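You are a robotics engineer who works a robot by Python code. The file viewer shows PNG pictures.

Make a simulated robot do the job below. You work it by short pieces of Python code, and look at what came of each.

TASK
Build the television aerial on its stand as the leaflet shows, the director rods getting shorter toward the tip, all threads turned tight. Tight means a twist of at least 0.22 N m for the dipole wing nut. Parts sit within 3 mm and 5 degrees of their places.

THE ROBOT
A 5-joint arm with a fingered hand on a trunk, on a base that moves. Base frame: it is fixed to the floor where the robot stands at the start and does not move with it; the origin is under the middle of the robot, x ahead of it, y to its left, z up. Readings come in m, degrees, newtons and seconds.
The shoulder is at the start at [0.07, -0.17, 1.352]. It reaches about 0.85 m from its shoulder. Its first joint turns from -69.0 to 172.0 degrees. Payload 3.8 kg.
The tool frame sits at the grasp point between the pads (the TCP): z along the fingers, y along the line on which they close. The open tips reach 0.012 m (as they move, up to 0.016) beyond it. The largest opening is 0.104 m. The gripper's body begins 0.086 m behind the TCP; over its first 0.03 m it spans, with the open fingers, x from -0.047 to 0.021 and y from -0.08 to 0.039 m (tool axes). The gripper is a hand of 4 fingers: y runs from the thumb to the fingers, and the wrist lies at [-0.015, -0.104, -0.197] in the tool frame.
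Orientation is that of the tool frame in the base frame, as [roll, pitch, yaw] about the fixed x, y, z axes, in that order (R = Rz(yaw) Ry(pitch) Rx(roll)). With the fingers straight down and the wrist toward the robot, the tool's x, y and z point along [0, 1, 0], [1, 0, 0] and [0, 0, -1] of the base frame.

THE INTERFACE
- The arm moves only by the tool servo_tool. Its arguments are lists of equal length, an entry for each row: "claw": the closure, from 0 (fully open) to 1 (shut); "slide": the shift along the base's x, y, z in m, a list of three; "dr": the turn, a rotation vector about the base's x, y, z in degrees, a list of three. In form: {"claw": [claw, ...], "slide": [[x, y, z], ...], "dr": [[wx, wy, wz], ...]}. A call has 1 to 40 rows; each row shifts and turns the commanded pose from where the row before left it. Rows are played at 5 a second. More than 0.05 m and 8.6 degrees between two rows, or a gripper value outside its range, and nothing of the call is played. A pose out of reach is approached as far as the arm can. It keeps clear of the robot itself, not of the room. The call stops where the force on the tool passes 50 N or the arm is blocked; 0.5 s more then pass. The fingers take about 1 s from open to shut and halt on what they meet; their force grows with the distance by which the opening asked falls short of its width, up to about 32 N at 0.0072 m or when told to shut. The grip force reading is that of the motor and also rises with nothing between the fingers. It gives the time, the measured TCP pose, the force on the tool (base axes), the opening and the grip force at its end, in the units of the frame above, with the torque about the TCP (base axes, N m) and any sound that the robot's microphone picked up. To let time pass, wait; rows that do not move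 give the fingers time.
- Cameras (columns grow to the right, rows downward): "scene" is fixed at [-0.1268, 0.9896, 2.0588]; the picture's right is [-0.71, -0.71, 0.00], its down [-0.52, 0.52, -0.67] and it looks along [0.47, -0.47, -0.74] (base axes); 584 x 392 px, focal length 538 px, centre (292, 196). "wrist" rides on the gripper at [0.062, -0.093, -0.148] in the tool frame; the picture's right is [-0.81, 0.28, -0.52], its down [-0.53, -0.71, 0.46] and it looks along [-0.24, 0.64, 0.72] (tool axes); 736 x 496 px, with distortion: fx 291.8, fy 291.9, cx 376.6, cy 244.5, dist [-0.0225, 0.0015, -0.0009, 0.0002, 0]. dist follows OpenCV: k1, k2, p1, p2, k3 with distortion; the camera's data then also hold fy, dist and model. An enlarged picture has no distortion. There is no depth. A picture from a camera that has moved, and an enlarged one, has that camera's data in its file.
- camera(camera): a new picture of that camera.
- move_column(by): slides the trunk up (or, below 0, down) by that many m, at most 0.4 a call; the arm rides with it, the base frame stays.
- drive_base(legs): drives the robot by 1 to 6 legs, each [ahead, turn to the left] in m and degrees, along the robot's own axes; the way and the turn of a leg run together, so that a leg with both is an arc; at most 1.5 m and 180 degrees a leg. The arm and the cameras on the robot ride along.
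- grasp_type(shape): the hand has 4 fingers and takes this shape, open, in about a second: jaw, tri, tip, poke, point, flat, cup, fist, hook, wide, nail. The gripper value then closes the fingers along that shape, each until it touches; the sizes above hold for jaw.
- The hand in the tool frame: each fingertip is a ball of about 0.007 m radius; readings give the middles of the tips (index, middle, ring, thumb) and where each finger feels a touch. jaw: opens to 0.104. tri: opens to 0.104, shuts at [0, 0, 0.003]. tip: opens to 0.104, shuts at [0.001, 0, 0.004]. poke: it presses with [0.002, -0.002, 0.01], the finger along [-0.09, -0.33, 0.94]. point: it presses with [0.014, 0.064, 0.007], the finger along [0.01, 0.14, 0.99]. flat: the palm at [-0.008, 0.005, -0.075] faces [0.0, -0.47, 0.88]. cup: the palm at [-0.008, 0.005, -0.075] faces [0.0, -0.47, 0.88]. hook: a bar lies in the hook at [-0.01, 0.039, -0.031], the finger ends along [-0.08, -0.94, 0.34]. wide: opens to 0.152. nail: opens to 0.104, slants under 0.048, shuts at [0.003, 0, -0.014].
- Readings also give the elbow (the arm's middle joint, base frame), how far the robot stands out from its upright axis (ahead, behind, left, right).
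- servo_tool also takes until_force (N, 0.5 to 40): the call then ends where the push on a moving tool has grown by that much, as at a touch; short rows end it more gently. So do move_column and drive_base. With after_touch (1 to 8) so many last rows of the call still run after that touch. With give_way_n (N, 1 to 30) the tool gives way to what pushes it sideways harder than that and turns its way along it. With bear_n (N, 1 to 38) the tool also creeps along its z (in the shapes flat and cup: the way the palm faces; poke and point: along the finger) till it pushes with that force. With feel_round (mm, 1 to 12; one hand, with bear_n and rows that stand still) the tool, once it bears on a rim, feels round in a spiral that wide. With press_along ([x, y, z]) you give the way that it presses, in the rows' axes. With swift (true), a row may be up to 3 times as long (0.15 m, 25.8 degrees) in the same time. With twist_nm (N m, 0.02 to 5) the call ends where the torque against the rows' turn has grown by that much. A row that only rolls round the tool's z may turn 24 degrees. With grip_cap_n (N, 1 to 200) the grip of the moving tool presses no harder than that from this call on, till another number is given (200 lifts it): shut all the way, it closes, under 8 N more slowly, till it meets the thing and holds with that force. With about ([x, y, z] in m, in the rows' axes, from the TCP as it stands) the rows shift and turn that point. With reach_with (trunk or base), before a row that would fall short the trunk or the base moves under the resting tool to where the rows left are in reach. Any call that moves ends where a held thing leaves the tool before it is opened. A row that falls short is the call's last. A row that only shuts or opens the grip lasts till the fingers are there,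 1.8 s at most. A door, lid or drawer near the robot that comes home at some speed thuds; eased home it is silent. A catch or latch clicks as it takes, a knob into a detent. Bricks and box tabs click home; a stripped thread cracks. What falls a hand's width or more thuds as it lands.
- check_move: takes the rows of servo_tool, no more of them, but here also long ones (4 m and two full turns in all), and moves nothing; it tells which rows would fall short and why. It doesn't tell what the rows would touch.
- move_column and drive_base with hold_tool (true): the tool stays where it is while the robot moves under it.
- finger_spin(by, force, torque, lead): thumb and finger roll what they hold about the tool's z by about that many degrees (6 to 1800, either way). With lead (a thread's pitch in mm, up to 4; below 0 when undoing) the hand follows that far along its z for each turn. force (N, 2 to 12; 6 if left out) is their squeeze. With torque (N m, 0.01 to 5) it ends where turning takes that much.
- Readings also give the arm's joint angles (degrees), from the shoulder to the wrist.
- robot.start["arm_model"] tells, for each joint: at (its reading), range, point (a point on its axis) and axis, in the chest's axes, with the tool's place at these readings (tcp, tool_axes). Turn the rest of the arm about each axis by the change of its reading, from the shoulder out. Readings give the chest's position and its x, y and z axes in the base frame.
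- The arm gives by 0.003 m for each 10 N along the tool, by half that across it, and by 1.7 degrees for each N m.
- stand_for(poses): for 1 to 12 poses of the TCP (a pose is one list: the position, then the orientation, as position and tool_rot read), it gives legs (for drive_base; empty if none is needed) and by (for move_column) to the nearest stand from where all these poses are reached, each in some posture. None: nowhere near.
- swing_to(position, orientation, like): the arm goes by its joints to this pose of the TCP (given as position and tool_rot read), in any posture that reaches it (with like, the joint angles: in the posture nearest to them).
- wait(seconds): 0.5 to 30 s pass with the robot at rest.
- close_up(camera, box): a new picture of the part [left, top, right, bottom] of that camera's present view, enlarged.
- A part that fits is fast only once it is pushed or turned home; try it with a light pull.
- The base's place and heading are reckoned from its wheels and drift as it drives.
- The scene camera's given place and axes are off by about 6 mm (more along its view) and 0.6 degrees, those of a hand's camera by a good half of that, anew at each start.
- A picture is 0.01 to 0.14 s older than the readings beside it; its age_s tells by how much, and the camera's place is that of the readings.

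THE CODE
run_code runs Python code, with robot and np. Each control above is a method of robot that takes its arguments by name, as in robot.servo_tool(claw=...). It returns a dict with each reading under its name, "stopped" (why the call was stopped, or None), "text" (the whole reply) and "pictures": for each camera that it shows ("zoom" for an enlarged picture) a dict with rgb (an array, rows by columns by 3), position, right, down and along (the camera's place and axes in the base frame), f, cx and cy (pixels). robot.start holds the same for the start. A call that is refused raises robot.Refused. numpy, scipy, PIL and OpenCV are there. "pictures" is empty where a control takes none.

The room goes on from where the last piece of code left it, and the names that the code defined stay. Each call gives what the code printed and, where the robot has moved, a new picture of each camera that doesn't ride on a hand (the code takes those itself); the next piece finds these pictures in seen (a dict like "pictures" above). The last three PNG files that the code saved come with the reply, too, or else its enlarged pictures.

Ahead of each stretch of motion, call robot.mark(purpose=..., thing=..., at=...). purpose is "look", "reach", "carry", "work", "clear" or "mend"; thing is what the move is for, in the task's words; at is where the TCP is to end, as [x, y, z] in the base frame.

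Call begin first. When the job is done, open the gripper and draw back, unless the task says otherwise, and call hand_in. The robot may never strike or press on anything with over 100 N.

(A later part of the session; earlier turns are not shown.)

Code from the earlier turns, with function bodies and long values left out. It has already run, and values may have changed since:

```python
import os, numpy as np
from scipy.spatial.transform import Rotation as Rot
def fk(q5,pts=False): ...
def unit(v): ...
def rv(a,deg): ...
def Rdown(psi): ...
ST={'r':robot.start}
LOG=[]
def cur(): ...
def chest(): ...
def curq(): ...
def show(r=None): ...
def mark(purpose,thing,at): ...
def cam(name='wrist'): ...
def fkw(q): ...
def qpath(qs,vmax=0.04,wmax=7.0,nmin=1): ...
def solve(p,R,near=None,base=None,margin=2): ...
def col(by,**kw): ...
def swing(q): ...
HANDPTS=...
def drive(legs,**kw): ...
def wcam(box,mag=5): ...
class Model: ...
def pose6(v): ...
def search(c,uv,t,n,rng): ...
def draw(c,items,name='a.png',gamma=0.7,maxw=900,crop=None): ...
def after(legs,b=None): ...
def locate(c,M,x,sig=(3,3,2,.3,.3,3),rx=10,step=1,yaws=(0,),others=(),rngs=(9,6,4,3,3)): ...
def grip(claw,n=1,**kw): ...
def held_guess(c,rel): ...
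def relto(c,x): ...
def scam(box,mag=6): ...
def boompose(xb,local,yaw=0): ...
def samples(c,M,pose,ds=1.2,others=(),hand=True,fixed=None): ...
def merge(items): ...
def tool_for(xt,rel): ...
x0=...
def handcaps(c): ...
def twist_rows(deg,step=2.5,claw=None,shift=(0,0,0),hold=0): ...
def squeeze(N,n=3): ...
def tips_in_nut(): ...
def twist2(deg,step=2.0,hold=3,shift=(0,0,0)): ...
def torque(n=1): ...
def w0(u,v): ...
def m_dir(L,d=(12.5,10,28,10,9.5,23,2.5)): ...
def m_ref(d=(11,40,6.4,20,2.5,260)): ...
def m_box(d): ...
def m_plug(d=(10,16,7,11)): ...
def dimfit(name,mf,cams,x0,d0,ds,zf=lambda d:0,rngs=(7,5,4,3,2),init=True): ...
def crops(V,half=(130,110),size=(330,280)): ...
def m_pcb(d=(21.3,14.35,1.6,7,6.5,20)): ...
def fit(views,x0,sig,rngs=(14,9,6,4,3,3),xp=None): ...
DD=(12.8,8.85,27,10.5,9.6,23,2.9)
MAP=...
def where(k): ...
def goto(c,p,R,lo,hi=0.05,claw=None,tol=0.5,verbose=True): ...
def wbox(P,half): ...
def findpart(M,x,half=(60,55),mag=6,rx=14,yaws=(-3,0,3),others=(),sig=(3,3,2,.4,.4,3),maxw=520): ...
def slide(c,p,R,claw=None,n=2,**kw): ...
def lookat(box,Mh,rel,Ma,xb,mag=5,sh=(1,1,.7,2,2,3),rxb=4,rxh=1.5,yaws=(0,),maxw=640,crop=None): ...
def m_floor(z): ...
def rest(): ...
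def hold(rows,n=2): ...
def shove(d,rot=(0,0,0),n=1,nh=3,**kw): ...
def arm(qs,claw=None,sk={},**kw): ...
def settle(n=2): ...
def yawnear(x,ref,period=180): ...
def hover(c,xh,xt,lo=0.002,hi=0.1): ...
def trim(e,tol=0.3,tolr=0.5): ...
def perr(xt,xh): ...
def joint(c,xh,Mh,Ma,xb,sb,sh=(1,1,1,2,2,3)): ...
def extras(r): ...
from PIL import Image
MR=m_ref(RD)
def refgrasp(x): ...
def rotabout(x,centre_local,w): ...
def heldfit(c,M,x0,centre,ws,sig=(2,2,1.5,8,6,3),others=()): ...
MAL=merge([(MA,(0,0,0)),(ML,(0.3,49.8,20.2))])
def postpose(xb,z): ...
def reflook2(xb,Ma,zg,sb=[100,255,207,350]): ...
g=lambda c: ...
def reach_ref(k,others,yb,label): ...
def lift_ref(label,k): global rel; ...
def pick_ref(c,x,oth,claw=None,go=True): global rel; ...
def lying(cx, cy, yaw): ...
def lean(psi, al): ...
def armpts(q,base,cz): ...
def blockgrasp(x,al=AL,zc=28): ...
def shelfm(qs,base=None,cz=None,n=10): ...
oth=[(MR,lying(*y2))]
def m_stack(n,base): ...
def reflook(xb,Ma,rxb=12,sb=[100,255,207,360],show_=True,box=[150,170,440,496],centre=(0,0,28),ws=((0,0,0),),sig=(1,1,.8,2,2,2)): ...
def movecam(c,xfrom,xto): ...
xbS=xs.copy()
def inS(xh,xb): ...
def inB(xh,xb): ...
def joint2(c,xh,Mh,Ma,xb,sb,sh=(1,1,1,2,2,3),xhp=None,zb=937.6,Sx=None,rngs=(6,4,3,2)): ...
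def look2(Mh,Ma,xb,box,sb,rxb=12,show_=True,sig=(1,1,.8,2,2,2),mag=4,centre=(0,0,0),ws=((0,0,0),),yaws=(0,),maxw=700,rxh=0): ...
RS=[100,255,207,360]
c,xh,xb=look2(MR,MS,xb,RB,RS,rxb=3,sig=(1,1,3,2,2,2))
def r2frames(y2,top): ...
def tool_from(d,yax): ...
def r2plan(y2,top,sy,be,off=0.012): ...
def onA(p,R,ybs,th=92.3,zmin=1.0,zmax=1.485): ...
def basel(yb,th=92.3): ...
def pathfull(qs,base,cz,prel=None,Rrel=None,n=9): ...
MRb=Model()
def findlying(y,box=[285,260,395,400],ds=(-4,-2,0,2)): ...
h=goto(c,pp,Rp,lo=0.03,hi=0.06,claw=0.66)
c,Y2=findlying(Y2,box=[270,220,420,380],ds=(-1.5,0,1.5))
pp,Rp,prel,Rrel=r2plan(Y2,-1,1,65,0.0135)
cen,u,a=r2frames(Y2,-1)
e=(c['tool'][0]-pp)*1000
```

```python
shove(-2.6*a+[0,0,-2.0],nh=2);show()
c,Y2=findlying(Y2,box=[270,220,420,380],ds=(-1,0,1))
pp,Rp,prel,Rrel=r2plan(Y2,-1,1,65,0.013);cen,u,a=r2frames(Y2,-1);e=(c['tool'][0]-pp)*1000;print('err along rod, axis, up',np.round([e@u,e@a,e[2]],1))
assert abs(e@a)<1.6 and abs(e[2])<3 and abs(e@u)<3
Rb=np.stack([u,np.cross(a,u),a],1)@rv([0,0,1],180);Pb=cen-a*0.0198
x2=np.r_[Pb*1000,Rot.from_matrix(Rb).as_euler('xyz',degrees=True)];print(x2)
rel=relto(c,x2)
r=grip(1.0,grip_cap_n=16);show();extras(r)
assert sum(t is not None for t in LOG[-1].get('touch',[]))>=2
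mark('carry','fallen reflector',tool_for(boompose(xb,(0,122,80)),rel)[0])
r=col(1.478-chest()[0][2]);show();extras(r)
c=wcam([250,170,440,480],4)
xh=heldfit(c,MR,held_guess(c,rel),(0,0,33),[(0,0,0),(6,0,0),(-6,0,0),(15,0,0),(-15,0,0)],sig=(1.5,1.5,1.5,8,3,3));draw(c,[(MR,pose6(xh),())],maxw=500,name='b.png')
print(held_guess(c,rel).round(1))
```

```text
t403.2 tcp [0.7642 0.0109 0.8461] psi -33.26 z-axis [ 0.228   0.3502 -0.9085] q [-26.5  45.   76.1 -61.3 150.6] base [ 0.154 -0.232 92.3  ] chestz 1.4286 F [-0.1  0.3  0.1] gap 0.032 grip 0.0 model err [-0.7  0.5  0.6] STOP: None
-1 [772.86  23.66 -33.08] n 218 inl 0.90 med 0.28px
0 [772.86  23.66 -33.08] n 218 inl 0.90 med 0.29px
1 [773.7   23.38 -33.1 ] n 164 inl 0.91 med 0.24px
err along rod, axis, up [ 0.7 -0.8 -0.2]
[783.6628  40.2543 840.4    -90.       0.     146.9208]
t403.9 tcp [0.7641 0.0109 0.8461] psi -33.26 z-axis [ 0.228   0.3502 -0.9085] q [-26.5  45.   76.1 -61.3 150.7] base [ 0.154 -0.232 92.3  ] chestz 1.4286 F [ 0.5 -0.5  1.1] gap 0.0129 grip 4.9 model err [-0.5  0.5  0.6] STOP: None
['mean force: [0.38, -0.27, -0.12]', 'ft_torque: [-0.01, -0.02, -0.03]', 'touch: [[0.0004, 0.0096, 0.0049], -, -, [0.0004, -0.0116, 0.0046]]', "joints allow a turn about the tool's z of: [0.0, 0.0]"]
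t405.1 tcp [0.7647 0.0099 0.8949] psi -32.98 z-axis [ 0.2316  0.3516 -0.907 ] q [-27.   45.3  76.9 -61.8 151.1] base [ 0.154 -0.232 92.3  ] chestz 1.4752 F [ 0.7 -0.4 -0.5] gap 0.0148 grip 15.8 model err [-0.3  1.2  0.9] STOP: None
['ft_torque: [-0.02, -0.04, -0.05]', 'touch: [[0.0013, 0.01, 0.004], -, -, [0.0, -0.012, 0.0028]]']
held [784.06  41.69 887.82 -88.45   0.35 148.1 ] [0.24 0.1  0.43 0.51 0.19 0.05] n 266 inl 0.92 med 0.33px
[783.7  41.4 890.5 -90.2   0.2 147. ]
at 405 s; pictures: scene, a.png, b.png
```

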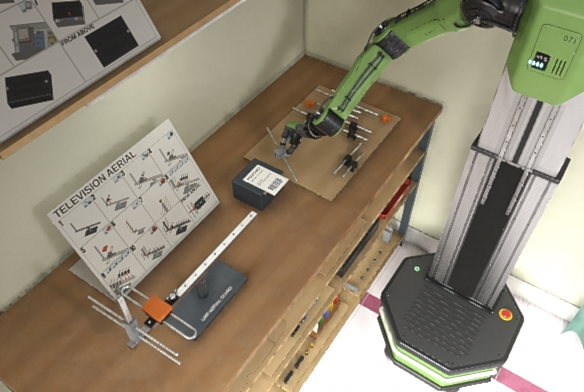

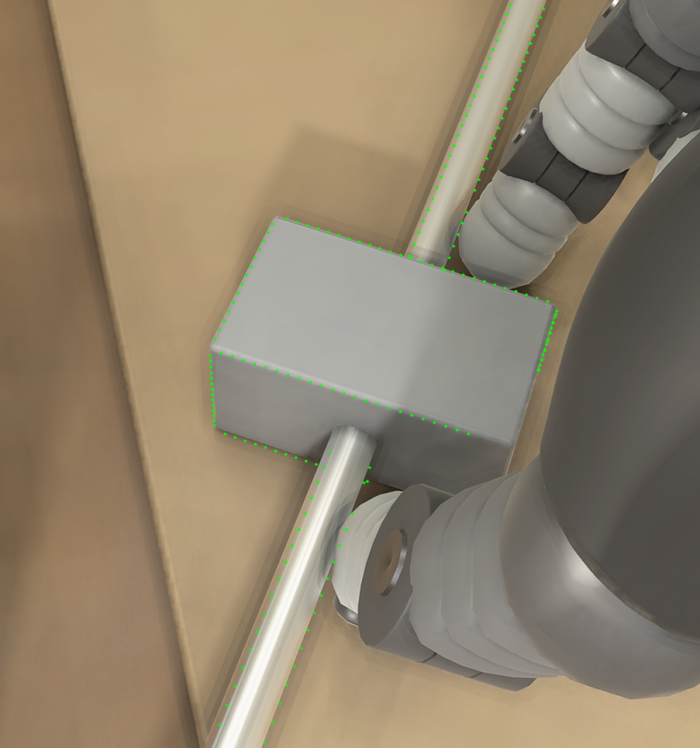

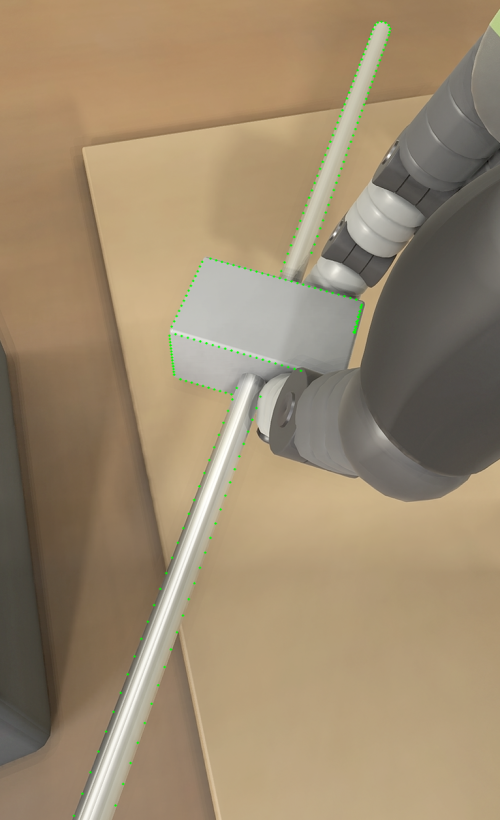

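```python
rel=relto(c,xh)
xt=boompose(xb,(0,122,192));pt,Rt=tool_for(xt,rel);print(pt,Rt[:,2],Rt[:,1])
D=0.22-chest()[0][1];b=after([(D,0)]);S_=[s for s in solve(pt,Rt,base=b,margin=5) if 1.1<s[0]<1.48];print(b,[(round(z,3),q.round(0)) for z,q,E in S_]);zP,qP,_=S_[0]
def heldpts(rel): 
    L=[(x,0,20) for x in np.linspace(-130,130,27)]+[(a,b,z) for a in(-11,11) for b in(-11,11) for z in(0,40)]
    return rel[0]+np.array(L)@rel[1].T/1000
def clear(qs,pts,boxes,n=40,cz=None):
    Q=np.array(qs,float);d=np.r_[0,np.cumsum(np.linalg.norm(np.diff(Q,axis=0),axis=1))];out=[]
    for s in np.linspace(0,d[-1],n):
        q=np.array([np.interp(s,d,Q[:,k]) for k in range(5)]);p,R=fkw(q);P=p+pts@R.T
        if cz is not None: P=P+[0,0,cz-chest()[0][2]]
        out.append(min(np.linalg.norm(np.maximum(np.maximum(np.array(lo)-P,P-np.array(hi)),0),axis=1).min() for lo,hi in boxes))
    return np.array(out)
OBST=[((.717,.080,.8),(.86,.195,.897)),((.655,.10,.885),(.81,.175,.90)),((.63,.27,.9),(.67,.76,.947)),((.5,-.5,.8),(1.0,.7,.83))]
c0,C=chest();b0=(c0[0],c0[1],92.3)
for via in([],[[-42,62,88,-45,155]],[[-40,56,82,-45,150]],[[-45,62,85,-35,140]],[[-38,58,85,-55,155],[-36,78,80,-10,100]]):
    qs=[curq()]+via+[qP];print(via,(clear(qs,np.vstack([heldpts(rel),HANDPTS]),OBST)*1000).round(0)[:22])
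```

```text
[0.6345 0.7158 1.1645] [-0.0496  0.8939 -0.4456] [-0.9988 -0.0449  0.0211]
[ 0.1372  0.2196 92.3676] [(np.float64(1.435), array([-29.,  86.,  72.,  56.,  -4.]))]
[] [ 8.  6.  4.  0.  0.  0.  2.  7. 12. 18. 24. 29. 35. 39. 44. 48. 53. 57. 62. 67. 72. 78.]
[[-42, 62, 88, -45, 155]] [ 8.  8. 19. 28. 39. 48. 51. 53. 54. 56. 58. 61. 64. 67. 71. 75. 79. 83. 86. 88. 87. 87.]
[[-40, 56, 82, -45, 150]] [ 8. 15. 23. 28. 28. 24. 19. 21. 22. 25. 28. 33. 37. 42. 47. 52. 57. 63. 69. 75. 80. 82.]
[[-45, 62, 85, -35, 140]] [ 8. 14. 20. 20. 19. 20. 23. 26. 29. 29. 32. 35. 39. 43. 48. 53. 58. 63. 68. 74. 80. 87.]
[[-38, 58, 85, -55, 155], [-36, 78, 80, -10, 100]] [  8.  11.  23.  37.  47.  49.  55.  60.  65.  71.  76.  82.  88.  94. 101. 107. 115. 121. 122. 122. 121. 121.]
at 405 s; pictures: none, as the robot has not moved
```

```python
arm([[-38,58,85,-55,155],[-36,78,80,-10,100],qP]);show();extras(ST['r'])
col(zP-chest()[0][2])
w=cam();Image.fromarray(w['rgb']).save('b.png')
c=wcam([250,170,440,480],4)
xh=heldfit(c,MR,held_guess(c,rel),(0,0,33),[(0,0,0),(6,0,0),(-6,0,0),(15,0,0),(-15,0,0)],sig=(1.5,1.5,1.5,8,3,3));draw(c,[(MR,pose6(xh),())],maxw=500,name='a.png')
print(held_guess(c,rel).round(1))
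```

```text
Traceback (most recent call last):
  File "code125", line 4, in arm
    rows,ns,Q=plan_arm(qs,claw=claw,verbose=False,every=3,**k)
              ~~~~~~~~^^^^^^^^^^^^^^^^^^^^^^^^^^^^^^^^^^^^^^^^
  File "code33", line 2, in plan_arm
    rows,Q=arm_rows(qs,claw=claw,**kw);n=len(Q)-1
           ~~~~~~~~^^^^^^^^^^^^^^^^^^^
  File "code18", line 24, in arm_rows
    Q=qpath([curq()]+list(qs),**kw);n=len(Q)-1
  File "code18", line 22, in qpath
    raise Exception('too long')
Exception: too long
at 405 s; pictures: none, as the robot has not moved
```

```python
_qpath_old=qpath
def qpath(qs,vmax=0.04,wmax=7.0,nmin=1):
    qs=np.array(qs,float)
    if len(qs)>2:
        from scipy.interpolate import PchipInterpolator
        d=np.r_[0,np.cumsum(np.linalg.norm(np.diff(qs,axis=0),axis=1))];f=PchipInterpolator(d/d[-1],qs)
    else: f=lambda s:qs[0]+np.asarray(s)[:,None]*(qs[1]-qs[0])
    s=np.linspace(0,1,121);Q=f(s);P=[fk(q) for q in Q]
    cost=np.array([max(np.linalg.norm(a[0]-b[0])/vmax,np.degrees(Rot.from_matrix(b[1]@a[1].T).magnitude())/wmax,np.abs(qa-qb).max()/10.5,1e-9) for a,b,qa,qb in zip(P[:-1],P[1:],Q[:-1],Q[1:])])
    cum=np.r_[0,np.cumsum(cost)];tot=cum[-1]
    if tot<6: return _qpath_old(qs,vmax,wmax,nmin)
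    n=int(np.ceil(tot/0.97+2))
    if n>40: raise Exception('too long %d'%n)
    v=np.ones(n);v[[0,-1]]=1/3;v[[1,-2]]=2/3;t=np.r_[0,np.cumsum(v)]/v.sum()*tot
    return f(np.interp(t,cum,s))
print(len(qpath([curq(),[-38,58,85,-55,155],[-36,78,80,-10,100],qP],0.035,7.5)))
arm([[-38,58,85,-55,155],[-36,78,80,-10,100],qP]);show();extras(ST['r'])
col(zP-chest()[0][2])
w=cam();Image.fromarray(w['rgb']).save('b.png')
c=wcam([250,170,440,480],4)
xh=heldfit(c,MR,held_guess(c,rel),(0,0,33),[(0,0,0),(6,0,0),(-6,0,0),(15,0,0),(-15,0,0)],sig=(1.5,1.5,1.5,8,3,3));draw(c,[(MR,pose6(xh),())],maxw=500,name='a.png')
print(held_guess(c,rel).round(1))
```

```text
35
t412.3 tcp [0.6535 0.2664 1.2033] psi -177.43 z-axis [-0.0477  0.893  -0.4474] q [-29.2  85.6  71.7  56.   -4.5] base [ 0.154 -0.232 92.3  ] chestz 1.4760 F [-0.3  0.3  0.1] gap 0.0148 grip 15.9 model err [-0.9 -1.4  1.6] STOP: None
['ft_torque: [0.0, 0.01, 0.01]', 'touch: [[0.0016, 0.0102, 0.0046], -, -, [0.0013, -0.0129, 0.0024]]', "joints allow a turn about the tool's z of: [10.0, -10.0]"]
held [ 653.13  271.66 1128.89   -0.67    0.95    2.39] [0.25 0.41 0.11 0.55 0.05 0.2 ] n 256 inl 0.97 med 0.29px
[ 653.7  272.1 1129.2   -0.1   -0.1    2.9]
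at 413 s; pictures: scene, b.png, a.png
```

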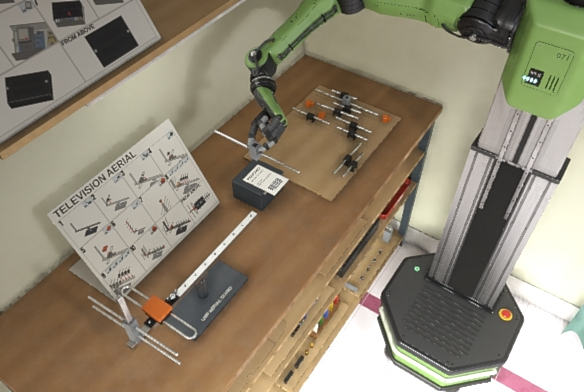

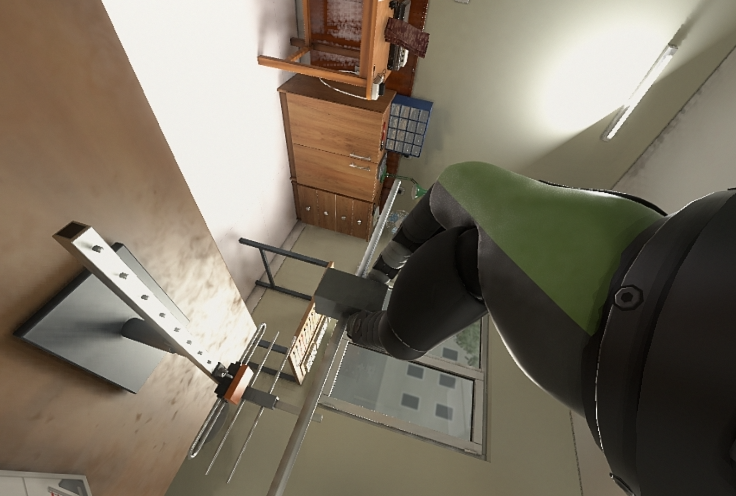

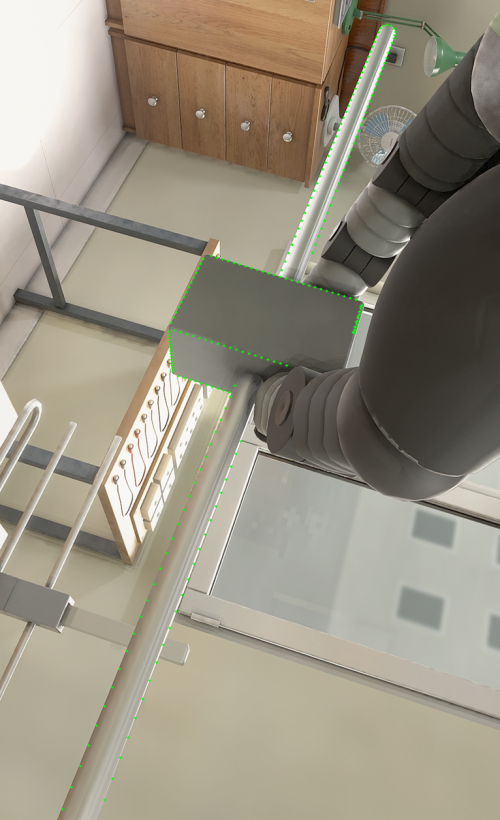

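```python
rel=relto(c,xh)
drive([(D+0.014,0)]);settle();show()
w=cam();Image.fromarray(w['rgb']).save('c.png')
MS=merge([(MAL,(0,0,0)),(Model().box((-10.9,10.9),(-10.9,10.9),(0,80)),(0,122,0))])
RB=[60,150,420,440]
c,xh,xb=look2(MR,MS,xb,RB,RS,rxb=15,maxw=900)
```

```text
t416.9 tcp [0.6307 0.7114 1.1644] psi -177.06 z-axis [-0.0545  0.8927 -0.4473] q [-29.2  85.7  71.7  56.   -4.3] base [ 0.135  0.208 93.1  ] chestz 1.4343 F [ 0.3 -0.1 -0.4] gap 0.0148 grip 15.8 model err [-0.9  0.6 -0.6] STOP: None
held [ 631.67  718.13 1130.37   -0.97    0.98    2.57] [0.3  0.49 0.14 0.54 0.06 0.22] n 235 inl 0.91 med 0.36px
fit [641.09 606.22 937.77   0.1    0.1    3.07] sd [0.45 0.15 0.19 0.13 0.07 0.23] n 269 inl 0.84 med 0.44px
joint [ 641.28  606.23  937.97   -0.17   -0.01    3.18  632.46  717.08 1130.67   -1.09    0.86    2.28] sd [0.23 0.32 0.09 0.35 0.07 0.16] n 775 inl 0.90 med 0.46px
in boom frame [ -2.62 110.61 193.03  -0.93   0.87  -0.9 ]
at 417 s; pictures: scene, c.png, a.png, b.png
```

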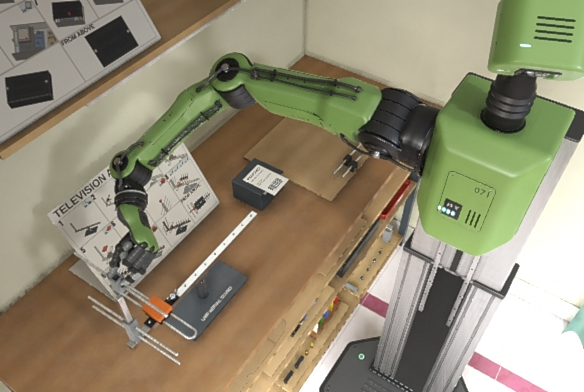

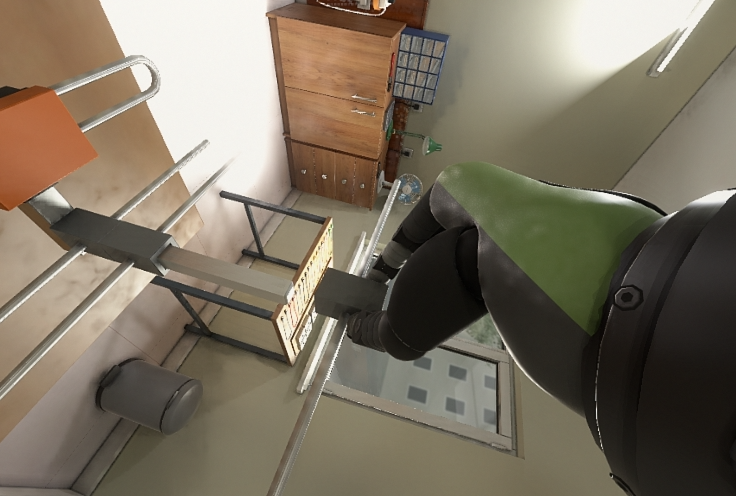

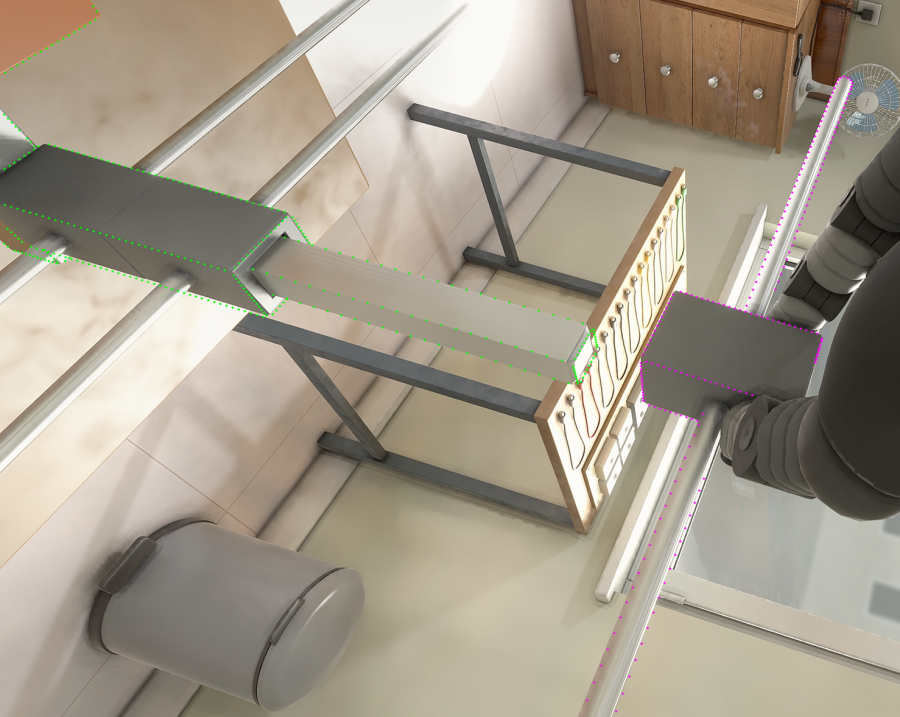

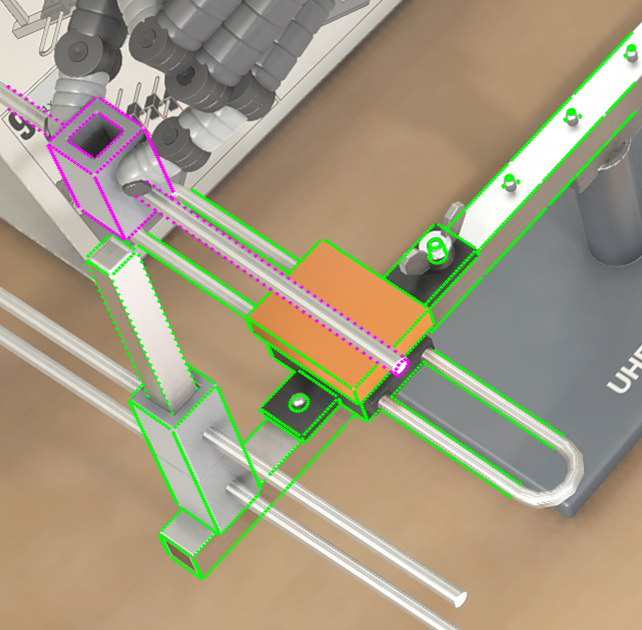

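```python
rel=relto(c,xh)
hover(c,xh,postpose(xb,176.5));show()
RB=[20,100,420,440]
c,xh,xb=look2(MR,MS,xb,RB,RS,rxb=3,maxw=700);rel=relto(c,xh)
```

```text
goto d [  1.6  10.8 -16.7] rot [ 1.05 -0.76  0.9 ] dz 22.1 pre 0.0 resid 0.00 q [-28.  88.  71.  57.  -3.] every row is in reach
t419.4 tcp [0.6312 0.7245 1.1464] psi -176.35 z-axis [-0.0591  0.9014 -0.4289] q [-27.6  87.4  71.7  56.2  -3.5] base [ 0.135  0.208 93.1  ] chestz 1.3971 F [ 0.7 -0.3 -0.7] gap 0.0148 grip 16.3 model err [-2.9 -0.1  0.4] STOP: None
held [ 631.59  730.12 1112.64   -0.06   -0.02    3.13] [0.28 0.41 0.11 0.54 0.06 0.24] n 233 inl 0.98 med 0.51px
fit [642.1  605.16 937.42  -0.06  -0.05   3.42] sd [0.21 0.11 0.18 0.11 0.05 0.1 ] n 384 inl 0.78 med 0.56px
joint [ 642.    605.36  937.06    0.22    0.02    3.35  631.26  730.6  1112.54    0.07    0.01    3.36] sd [0.21 0.33 0.1  0.41 0.06 0.23] n 729 inl 0.91 med 0.58px
in boom frame [ -3.47 126.32 174.99  -0.15  -0.01   0.01]
at 419 s; pictures: scene, a.png, b.png
```

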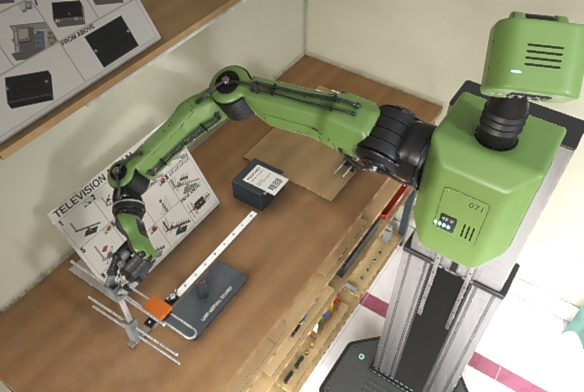

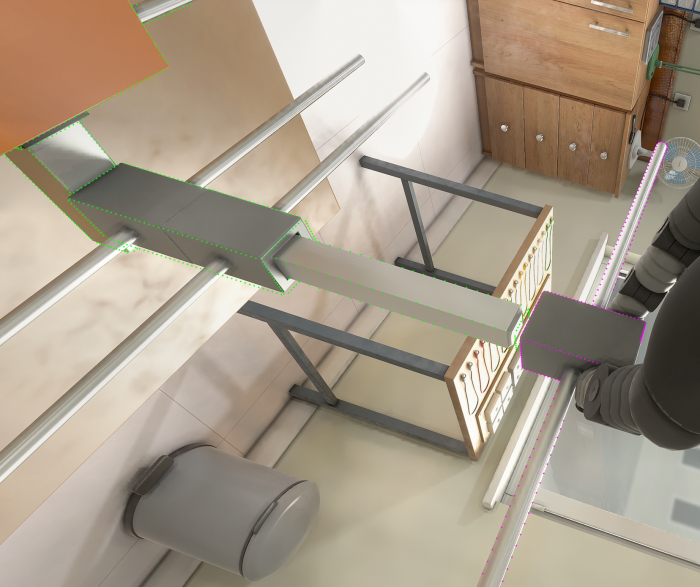

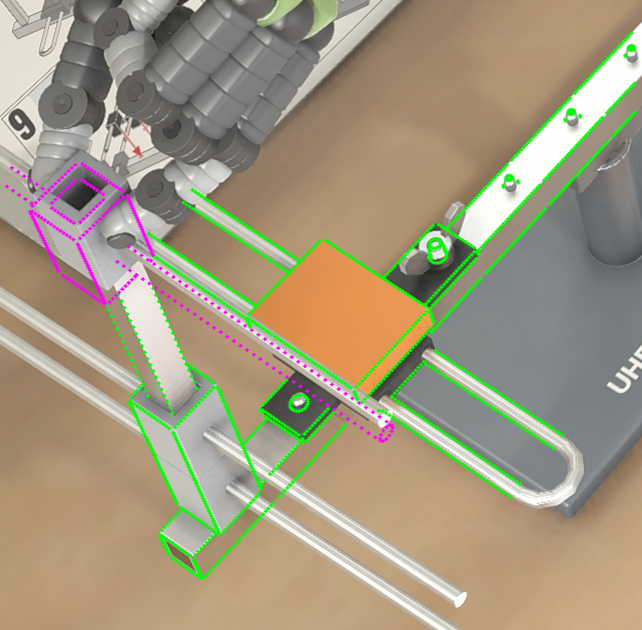

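```python
def score(c,M,pose,others=()):
    key,uv,t,n=samples(c,M,pose,others=others)
    if len(uv)==0: return 0
    off,w=search(c,uv,t,n,3);return float(np.sum(w*np.exp(-(off/1.2)**2)))
def look2(Mh,Ma,xb,box,sb,rxb=12,show_=True,sig=(1,1,.8,2,2,2),mag=4,centre=(0,0,0),ws=((0,0,0),),yaws=(0,),maxw=700,rxh=0,rr=7,crop=None):
    c=wcam(box,mag);xg=held_guess(c,rel)
    xh=locate(c,Mh,xg,sig=sig,rx=rxh,step=.5) if rxh else heldfit(c,Mh,xg,centre,ws,sig=sig)
    x0=xb.copy();x0[2]=937.6;x0[3:5]=0
    xb=locate(c,Ma,x0,sig=(3,3,.3,.3,.3,.7),rx=rxb,step=1.5 if rxb>6 else 1,yaws=yaws,others=[(Mh,pose6(xh))],rngs=(12,9,7,5,4,3,3))
    Sx=scam(sb);d=np.r_[unit(xh[:3]/1000-c['position']),0,0,0];ts=np.arange(-rr,rr+.1,0.5)
    sc=[score(Sx,Mh,inS(xh+t*d,xb),[(Ma,pose6(xbS))]) for t in ts];t=ts[int(np.argmax(sc))];print('scene shift along ray',t)
    xh,xb,Sx=joint2(c,xh+0.5*t*d,Mh,Ma,xb-0.5*t*d*[1,1,0,0,0,0],sb,sh=np.array(sig)*1.5,xhp=xg,Sx=Sx,rngs=(5,4,3,2))
    if show_:
        draw(c,[(Ma,pose6(xb),[(Mh,pose6(xh))]),(Mh,pose6(xh),())],name='a.png',maxw=maxw,crop=crop)
        draw(Sx,[(Ma,pose6(xbS),[(Mh,inS(xh,xb))]),(Mh,inS(xh,xb),())],name='b.png')
    print('in boom frame',inB(xh,xb).round(2));return c,xh,xb
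c,xh,xb=look2(MR,MS,xb,RB,RS,rxb=3,maxw=700,sig=(2,2,.8,2,2,2))
```

```text
held [ 631.47  730.21 1112.61   -0.16   -0.02    3.15] [0.3  0.46 0.11 0.54 0.06 0.24] n 236 inl 0.98 med 0.52px
fit [642.15 605.13 937.45  -0.08  -0.05   3.44] sd [0.21 0.11 0.18 0.1  0.05 0.1 ] n 387 inl 0.76 med 0.57px
scene shift along ray -3.0
joint [ 642.2   606.21  937.44   -0.46   -0.34    3.7   631.66  730.04 1112.68    0.03   -0.      3.37] sd [0.24 0.33 0.1  0.34 0.06 0.15] n 863 inl 0.91 med 0.56px
in boom frame [ -1.48 122.85 176.24   0.48   0.34  -0.33]
at 419 s; pictures: a.png, b.png
```

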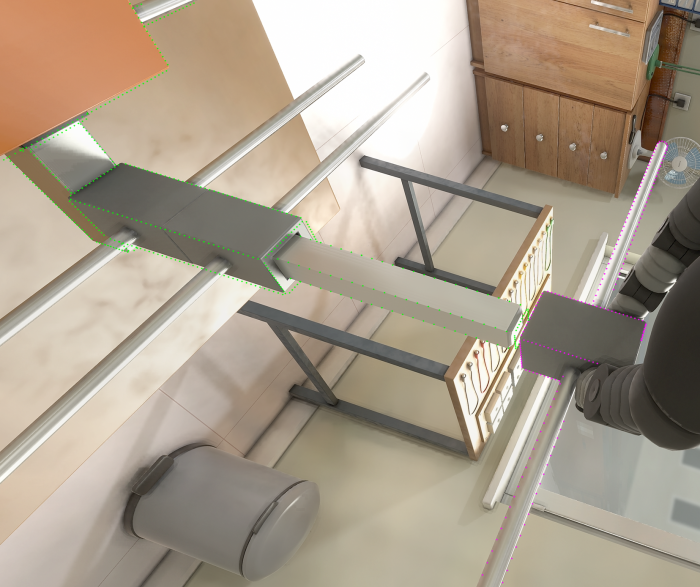

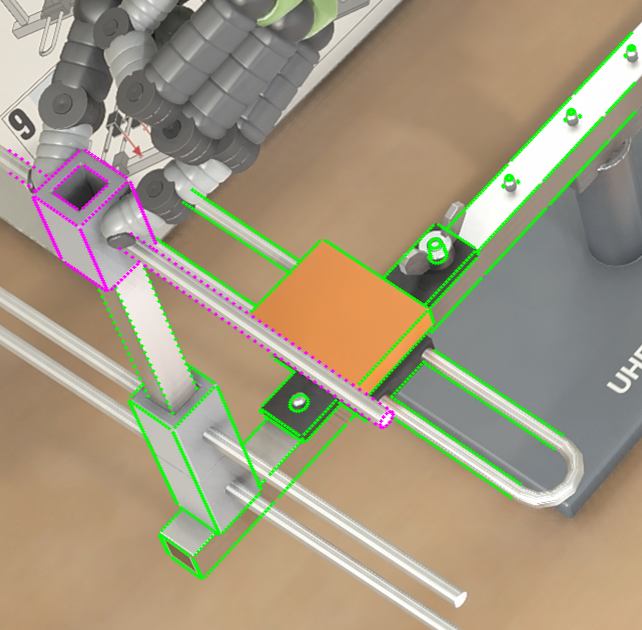

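```python
rel=relto(c,xh)
e=inB(xh,xb);d=rv([0,0,1],xb[5])@np.array([-e[0],122-e[1],0]);shove(d,nh=2)
c,xh,xb=look2(MR,MS,xb,RB,RS,rxb=3,show_=False,sig=(2,2,.8,2,2,2));e=inB(xh,xb)
assert abs(e[0])<1.2 and abs(e[1]-122)<1.3
mark('work','fallen reflector',tool_for(boompose(xb,(0,122,80)),rel)[0])
z0=cur()[0][2]
r=col(-(e[2]-80+2)/1000,until_force=4);show();extras(r);print('went',z0-cur()[0][2])
c,xh,xb=look2(MR,MS,xb,[150,150,480,440],RS,rxb=3,sig=(2,2,1.5,2,2,2))
```

```text
held [ 632.71  729.23 1112.06   -0.24    0.12    3.19] [0.3  0.45 0.11 0.54 0.06 0.24] n 234 inl 0.96 med 0.48px
fit [642.08 604.99 937.48  -0.09   0.04   3.47] sd [0.21 0.11 0.18 0.1  0.05 0.1 ] n 391 inl 0.75 med 0.60px
scene shift along ray -3.5
joint [ 641.88  606.19  937.4    -0.51   -0.28    3.66  632.84  729.23 1112.11   -0.06    0.12    3.38] sd [0.22 0.31 0.09 0.36 0.06 0.15] n 860 inl 0.90 med 0.55px
in boom frame [ -0.31 121.8  175.81   0.45   0.41  -0.27]
t426.7 tcp [0.6322 0.7241 1.0501] psi -176.18 z-axis [-0.0628  0.9012 -0.4289] q [-27.4  87.6  71.1  56.9  -3.2] base [ 0.135  0.208 93.1  ] chestz 1.2982 F [0.1 0.3 1.6] gap 0.0148 grip 15.9 model err [ 0.1 -0.7  0.9] STOP: None
['ft_torque: [0.0, 0.0, 0.02]', 'touch: [[0.0019, 0.0096, 0.0043], -, -, [0.0007, -0.0119, 0.0026]]']
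went 0.09630000000000005
held [ 632.92  729.96 1014.72   -0.61    0.33    3.19] [0.31 0.45 0.12 0.56 0.06 0.24] n 236 inl 0.94 med 0.49px
fit [642.5  603.33 937.52   0.3   -0.1    3.35] sd [0.24 0.31 0.26 0.11 0.09 0.08] n 261 inl 0.71 med 0.74px
scene shift along ray -7.0
joint [ 639.82  607.84  936.95   -0.34   -0.29    3.25  633.21  729.79 1014.81   -0.11    0.3     3.01] sd [0.25 0.35 0.1  0.41 0.05 0.12] n 613 inl 0.83 med 0.50px
in boom frame [  0.71 121.67  78.59   0.23   0.6   -0.24]
at 427 s; pictures: scene, a.png, b.png
```

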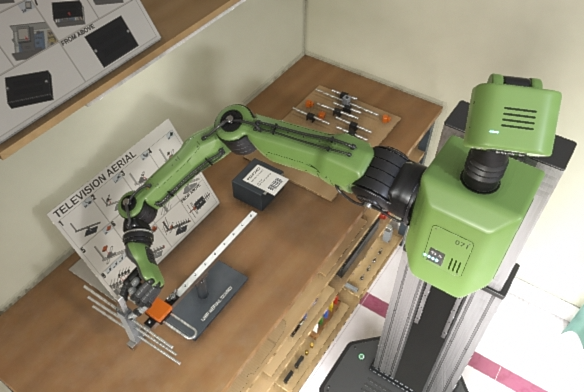

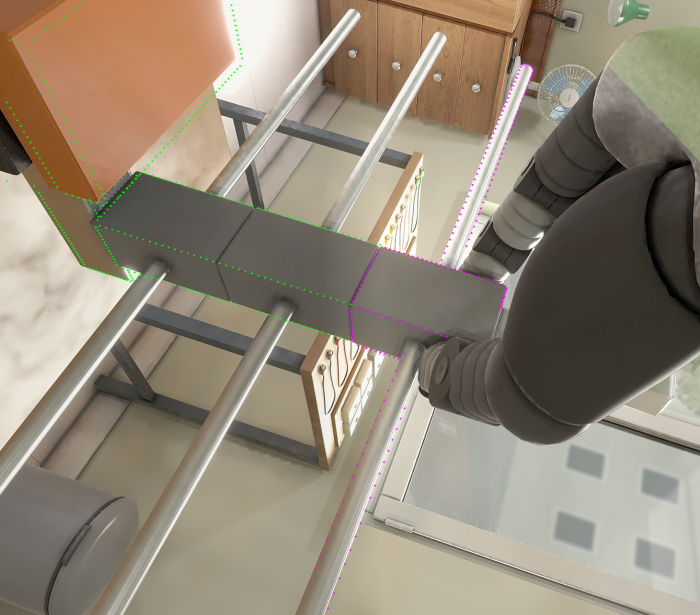

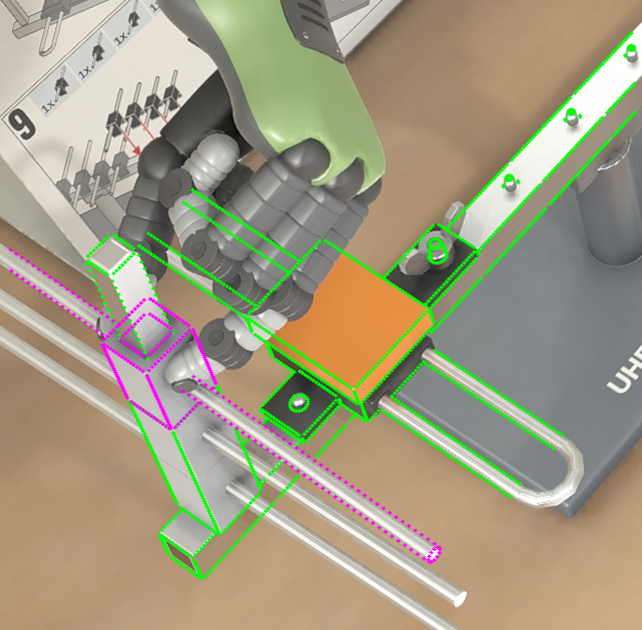

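```python
mark('clear','fallen reflector',[0.632,0.724,1.2])
r=grip(0.70);extras(r)
col(1.44-chest()[0][2]);show()
xb=np.array([641.5,605.8,937.6,0,0,3.35])
def topgrasp(x,zc,psi=90):
    x=np.array(x,float);x[2]=829.5;x[3:5]=0;P_,R_=pose6(x);return P_+[0,0,zc/1000+0.0036],Rdown(psi+x[5])
OFFXY=np.array([-6.,5.])
x=where('R4');x[:2]+=OFFXY;print(x)
pp,Rp=topgrasp(x,35)
def basel(yb):
    c0,C=chest();th=np.degrees(np.arctan2(C[1,0],C[0,0]));return (c0[0]-(yb-c0[1])*np.tan(np.radians(th-90)),yb,th)
for yb in(-0.27,-0.28,-0.29): print(np.round(basel(yb),3),[(round(z,3),q.round(0)) for z,q,E in solve(pp,Rp,base=basel(yb),near=curq())[:2]])
z,q,E=solve(pp,Rp,base=basel(-0.28),near=curq())[0];pathfull([curq(),q],basel(-0.28),1.475)
```

```text
['mean force: [0.24, -0.43, 0.6]', 'ft_torque: [0.01, -0.02, -0.07]', "joints allow a turn about the tool's z of: [10.0, 0.0]"]
t430.3 tcp [0.632  0.7244 1.1904] psi -176.20 z-axis [-0.0631  0.9004 -0.4304] q [-27.4  87.6  71.1  57.   -3.2] base [ 0.135  0.208 93.1  ] chestz 1.4385 F [-0.2  0.1  0.3] gap 0.0311 grip 0.1 model err [-0.7 -1.5  0.6] STOP: None
[ 783.2263 -360.5433  829.5       0.        0.        3.5   ]
[ 0.16  -0.27  92.874] [(np.float64(1.363), array([-53.,  48.,  12.,  78.,  48.]))]
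[ 0.161 -0.28  92.874] [(np.float64(1.372), array([-53.,  48.,  15.,  75.,  48.]))]
[ 0.161 -0.29  92.874] [(np.float64(1.379), array([-53.,  49.,  18.,  73.,  48.]))]
q[-27.  88.  71.  57.  -3.] tcp[0.66 0.23 1.23] z[-0.1  0.9 -0.4] W[0.77 0.07 1.33] E[ 0.66 -0.16  1.45] hmin 1.22 shelf 0.08
q[-31.  83.  64.  59.   3.] tcp[0.7  0.19 1.18] z[ 0.   0.8 -0.5] W[0.8  0.02 1.28] E[ 0.66 -0.18  1.42] hmin 1.16 shelf 0.11
q[-34.  78.  57.  62.  10.] tcp[0.74 0.14 1.12] z[ 0.1  0.8 -0.7] W[ 0.82 -0.03  1.24] E[ 0.66 -0.2   1.4 ] hmin 1.11 shelf 0.13
q[-37.  73.  50.  64.  16.] tcp[0.77 0.07 1.08] z[ 0.1  0.6 -0.8] W[ 0.84 -0.09  1.21] E[ 0.65 -0.22  1.38] hmin 1.06 shelf 0.15
q[-40.  68.  43.  66.  22.] tcp[ 0.79 -0.    1.04] z[ 0.1  0.5 -0.8] W[ 0.85 -0.16  1.18] E[ 0.65 -0.24  1.36] hmin 1.02 shelf 0.16
q[-44.  63.  36.  69.  29.] tcp[ 0.8  -0.08  1.  ] z[ 0.1  0.4 -0.9] W[ 0.85 -0.23  1.16] E[ 0.63 -0.28  1.34] hmin 0.98 shelf 0.19
q[-47.  58.  29.  71.  35.] tcp[ 0.8  -0.17  0.98] z[ 0.1  0.3 -1. ] W[ 0.84 -0.31  1.15] E[ 0.62 -0.3   1.33] hmin 0.96 shelf 0.20
q[-50.  53.  22.  73.  42.] tcp[ 0.8  -0.27  0.97] z[ 0.1  0.1 -1. ] W[ 0.83 -0.39  1.16] E[ 0.61 -0.32  1.32] hmin 0.95 shelf 0.21
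q[-53.  48.  15.  75.  48.] tcp[ 0.78 -0.36  0.97] z[ 0.  0. -1.] W[ 0.8  -0.46  1.17] E[ 0.46 -0.43  1.26] hmin 0.96 shelf 0.22
at 430 s; pictures: scene
```

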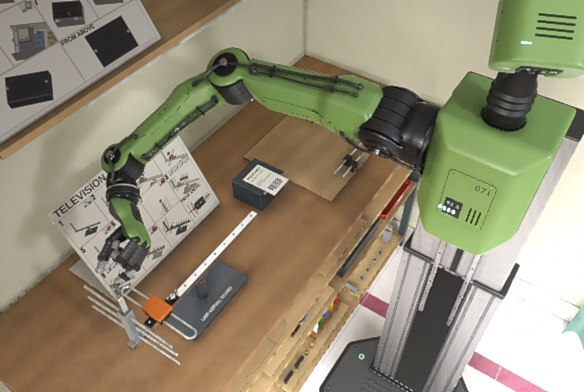

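```python
mark('reach','fourth reflector',pp)
drive([(-0.28-chest()[0][1]-0.006,0)]);show()
z,q,E=solve(pp,Rp,near=q)[0];assert chest()[0][2]-z>0.045
arm([q],claw=0.72);show()
MDIR={k:m_dir(int(k[1:]),DD) for k in MAP if k[0]=='D'}
def at(k):
    x=where(k);x[:2]+=OFFXY;return x
oth=[(MDIR[k],pose6(at(k))) for k in('D110','D100')]
w=cam();Image.fromarray(w['rgb']).save('b.png')
x0=at('R4');c,x=findpart(MR,x0,half=(90,80),mag=5,others=oth,sig=(3,3,.3,.2,.2,3),maxw=800);print('off map',(x-x0)[:2].round(1))
```

```text
t433.4 tcp [0.6591 0.2342 1.1905] psi -177.02 z-axis [-0.0508  0.9012 -0.4304] q [-27.4  87.6  71.1  57.1  -3.2] base [ 0.153 -0.267 91.7  ] chestz 1.4382 F [-0.3  0.4  0.3] gap 0.0311 grip 0.0 model err [-0.3  1.2 -0. ] STOP: None
fell short at [-30.2  83.3  64.5  60.1   2.3] - finishing by joints
Traceback (most recent call last):
  File "code199", line 4, in <module>
    arm([q],claw=0.72);show()
    ~~~^^^^^^^^^^^^^^^
  File "code125", line 12, in arm
    else: raise Exception('far short')
          ^^^^^^^^^^^^^^^^^^^^^^^^^^^^
Exception: far short
at 435 s; pictures: scene
```

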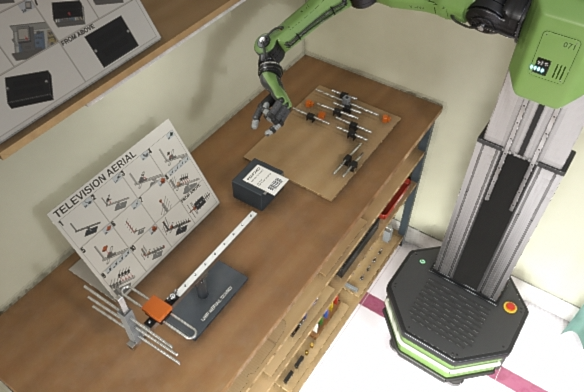

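```python
print(ST['r']['text'][:600])
z,q,E=solve(pp,Rp,near=q)[0];assert chest()[0][2]-z>0.055
swing(q);show()
MDIR={k:m_dir(int(k[1:]),DD) for k in MAP if k[0]=='D'}
def at(k):
    x=where(k);x[:2]+=OFFXY;return x
oth=[(MDIR[k],pose6(at(k))) for k in('D110','D100')]
w=cam();Image.fromarray(w['rgb']).save('b.png')
x0=at('R4');c,x=findpart(MR,x0,half=(90,80),mag=5,rx=18,others=oth,sig=(3,3,.3,.2,.2,3),maxw=800);print('off map',(x-x0)[:2].round(1))
```

```text
clock: 434.5
position: [0.6461, 0.3234, 1.1458]
tool_rot: [168.7, 57.4, -93.3]
contact_force: [-0.3, -0.1, 0.3]
ft_torque: [0.03, 0.02, 0.0]
finger_gap: 0.0311
gripper_force: 0.1
shape: tip
fingertips: [[0.0001, 0.0229, 0.0049], [-0.0092, -0.0042, -0.0469], [-0.0256, -0.0074, -0.0559], [0.0, -0.0236, 0.0023]]
joint angles: [-30.2, 83.3, 0.0, 64.5, 0.0, 60.1, 2.3]
elbow: [0.6827, -0.0534, 1.3869]
out of reach, approached as far as the arm can: row 4 (row 4: the arm can't take that pose from this posture; short by 0.032 m and 6.0 degrees)
joints allow a turn about the tool's z of: [0.0, -10.0]
t
t436.8 tcp [ 0.7832 -0.3603  0.9481] psi 93.60 z-axis [ 0.0017  0.0001 -1.    ] q [-53.9  49.6  13.8  77.6  48.2] base [ 0.153 -0.267 91.7  ] chestz 1.4370 F [-0.3 -0.   0.2] gap 0.0311 grip 0.0 model err [-1.  -0.4 -1.3] STOP: None
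fit [ 771.75 -357.12  829.31    0.06   -0.01    2.44] sd [0.1  0.14 0.28 0.14 0.15 0.13] n 299 inl 0.98 med 0.54px
off map [-11.5   3.4]
at 437 s; pictures: scene, b.png, a.png
```

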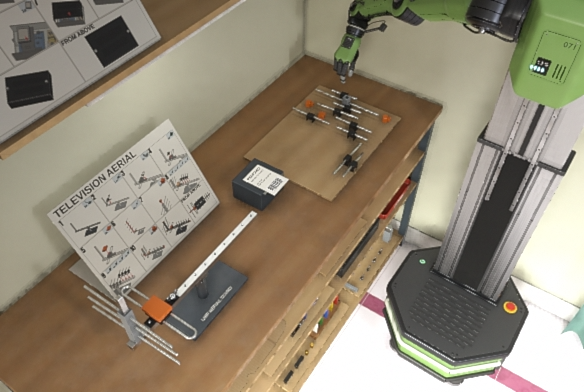

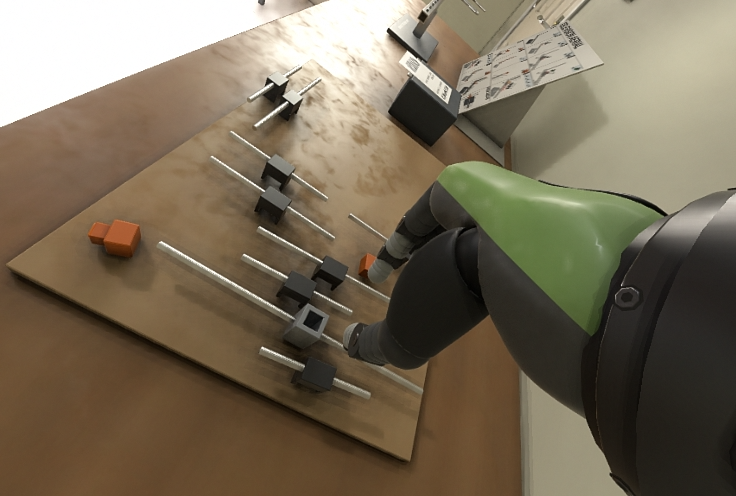

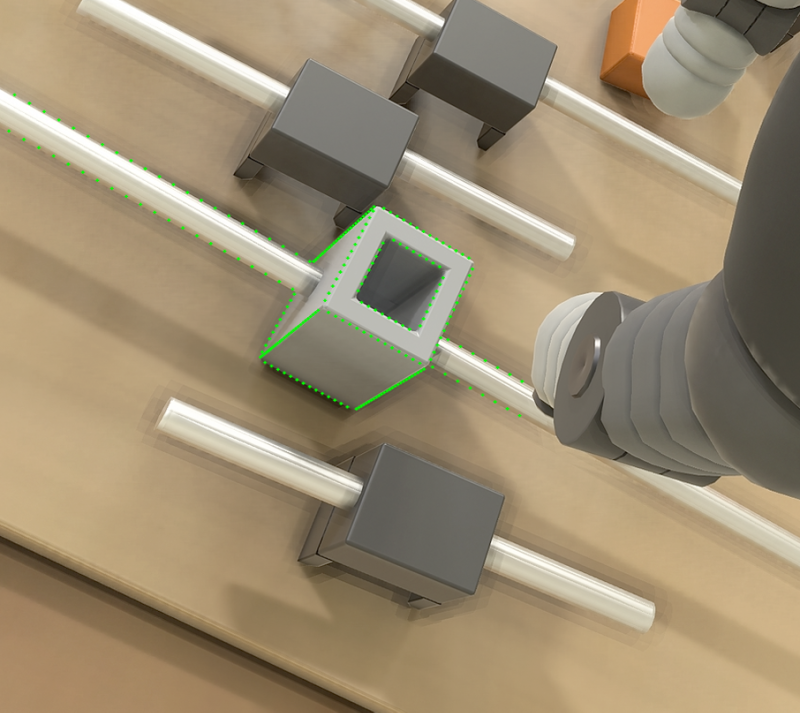

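```python
OFFXY+=(x-x0)[:2]
oth=[]
for k in('D110','D100'):
    x0=at(k);x0[5]-=1;xk=locate(c,MDIR[k],x0,sig=(3,3,.3,.2,.2,3),rx=4,others=[(MR,pose6(x))]);oth.append((MDIR[k],pose6(xk)));print(k,'rel R4',(pose6(x)[1].T@(xk[:3]-x[:3])).round(1),(xk-x)[5].round(1))
pp,Rp=topgrasp(x,35)
h=goto(c,pp,Rp,lo=0.03,hi=0.09,claw=0.72);col(-h+0.010);settle();show()
c,x=findpart(MR,x,half=(90,80),mag=5,rx=3,others=oth,sig=(3,3,.3,.2,.2,3),maxw=800)
e=(topgrasp(x,35)[0]-c['tool'][0])*1000;print(e.round(1),LOG[-1]['fingertips'])
```

```text
fit [ 748.67 -328.9   829.46   -0.02    0.06    6.29] sd [0.09 0.18 0.29 0.19 0.18 0.13] n 251 inl 0.94 med 0.28px
D110 rel R4 [-21.9  29.2   0.1] 3.8
fit [ 799.04 -385.67  829.41    0.01    0.05    6.75] sd [0.12 0.11 0.28 0.17 0.18 0.09] n 308 inl 0.93 med 0.44px
D100 rel R4 [ 26.1 -29.7   0.1] 4.3
goto d [-12.2   3.  -80.3] rot [ 0.06 -0.01 -1.21] dz -23.2 pre 0.0 resid 0.00 q [-53.  48.  17.  73.  47.] every row is in reach
t439.6 tcp [ 0.771  -0.3567  0.8779] psi 92.40 z-axis [-0.0035 -0.0001 -1.    ] q [-53.4  48.   17.2  73.4  47.8] base [ 0.153 -0.267 91.7  ] chestz 1.3908 F [ 0.8  1.1 -1.2] gap 0.0284 grip 0.0 model err [-0.2 -0.3  0.3] STOP: None
fit [ 772.07 -353.98  829.26    0.1    -0.09    1.66] sd [0.11 0.17 0.27 0.16 0.14 0.24] n 190 inl 0.92 med 0.46px
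[  0.2   0.7 -11.8] [[-0.001, 0.0224, 0.0033], [-0.0092, -0.0042, -0.0469], [-0.0247, -0.0077, -0.055], [-0.0005, -0.0218, 0.0025]]
at 440 s; pictures: scene, a.png
```

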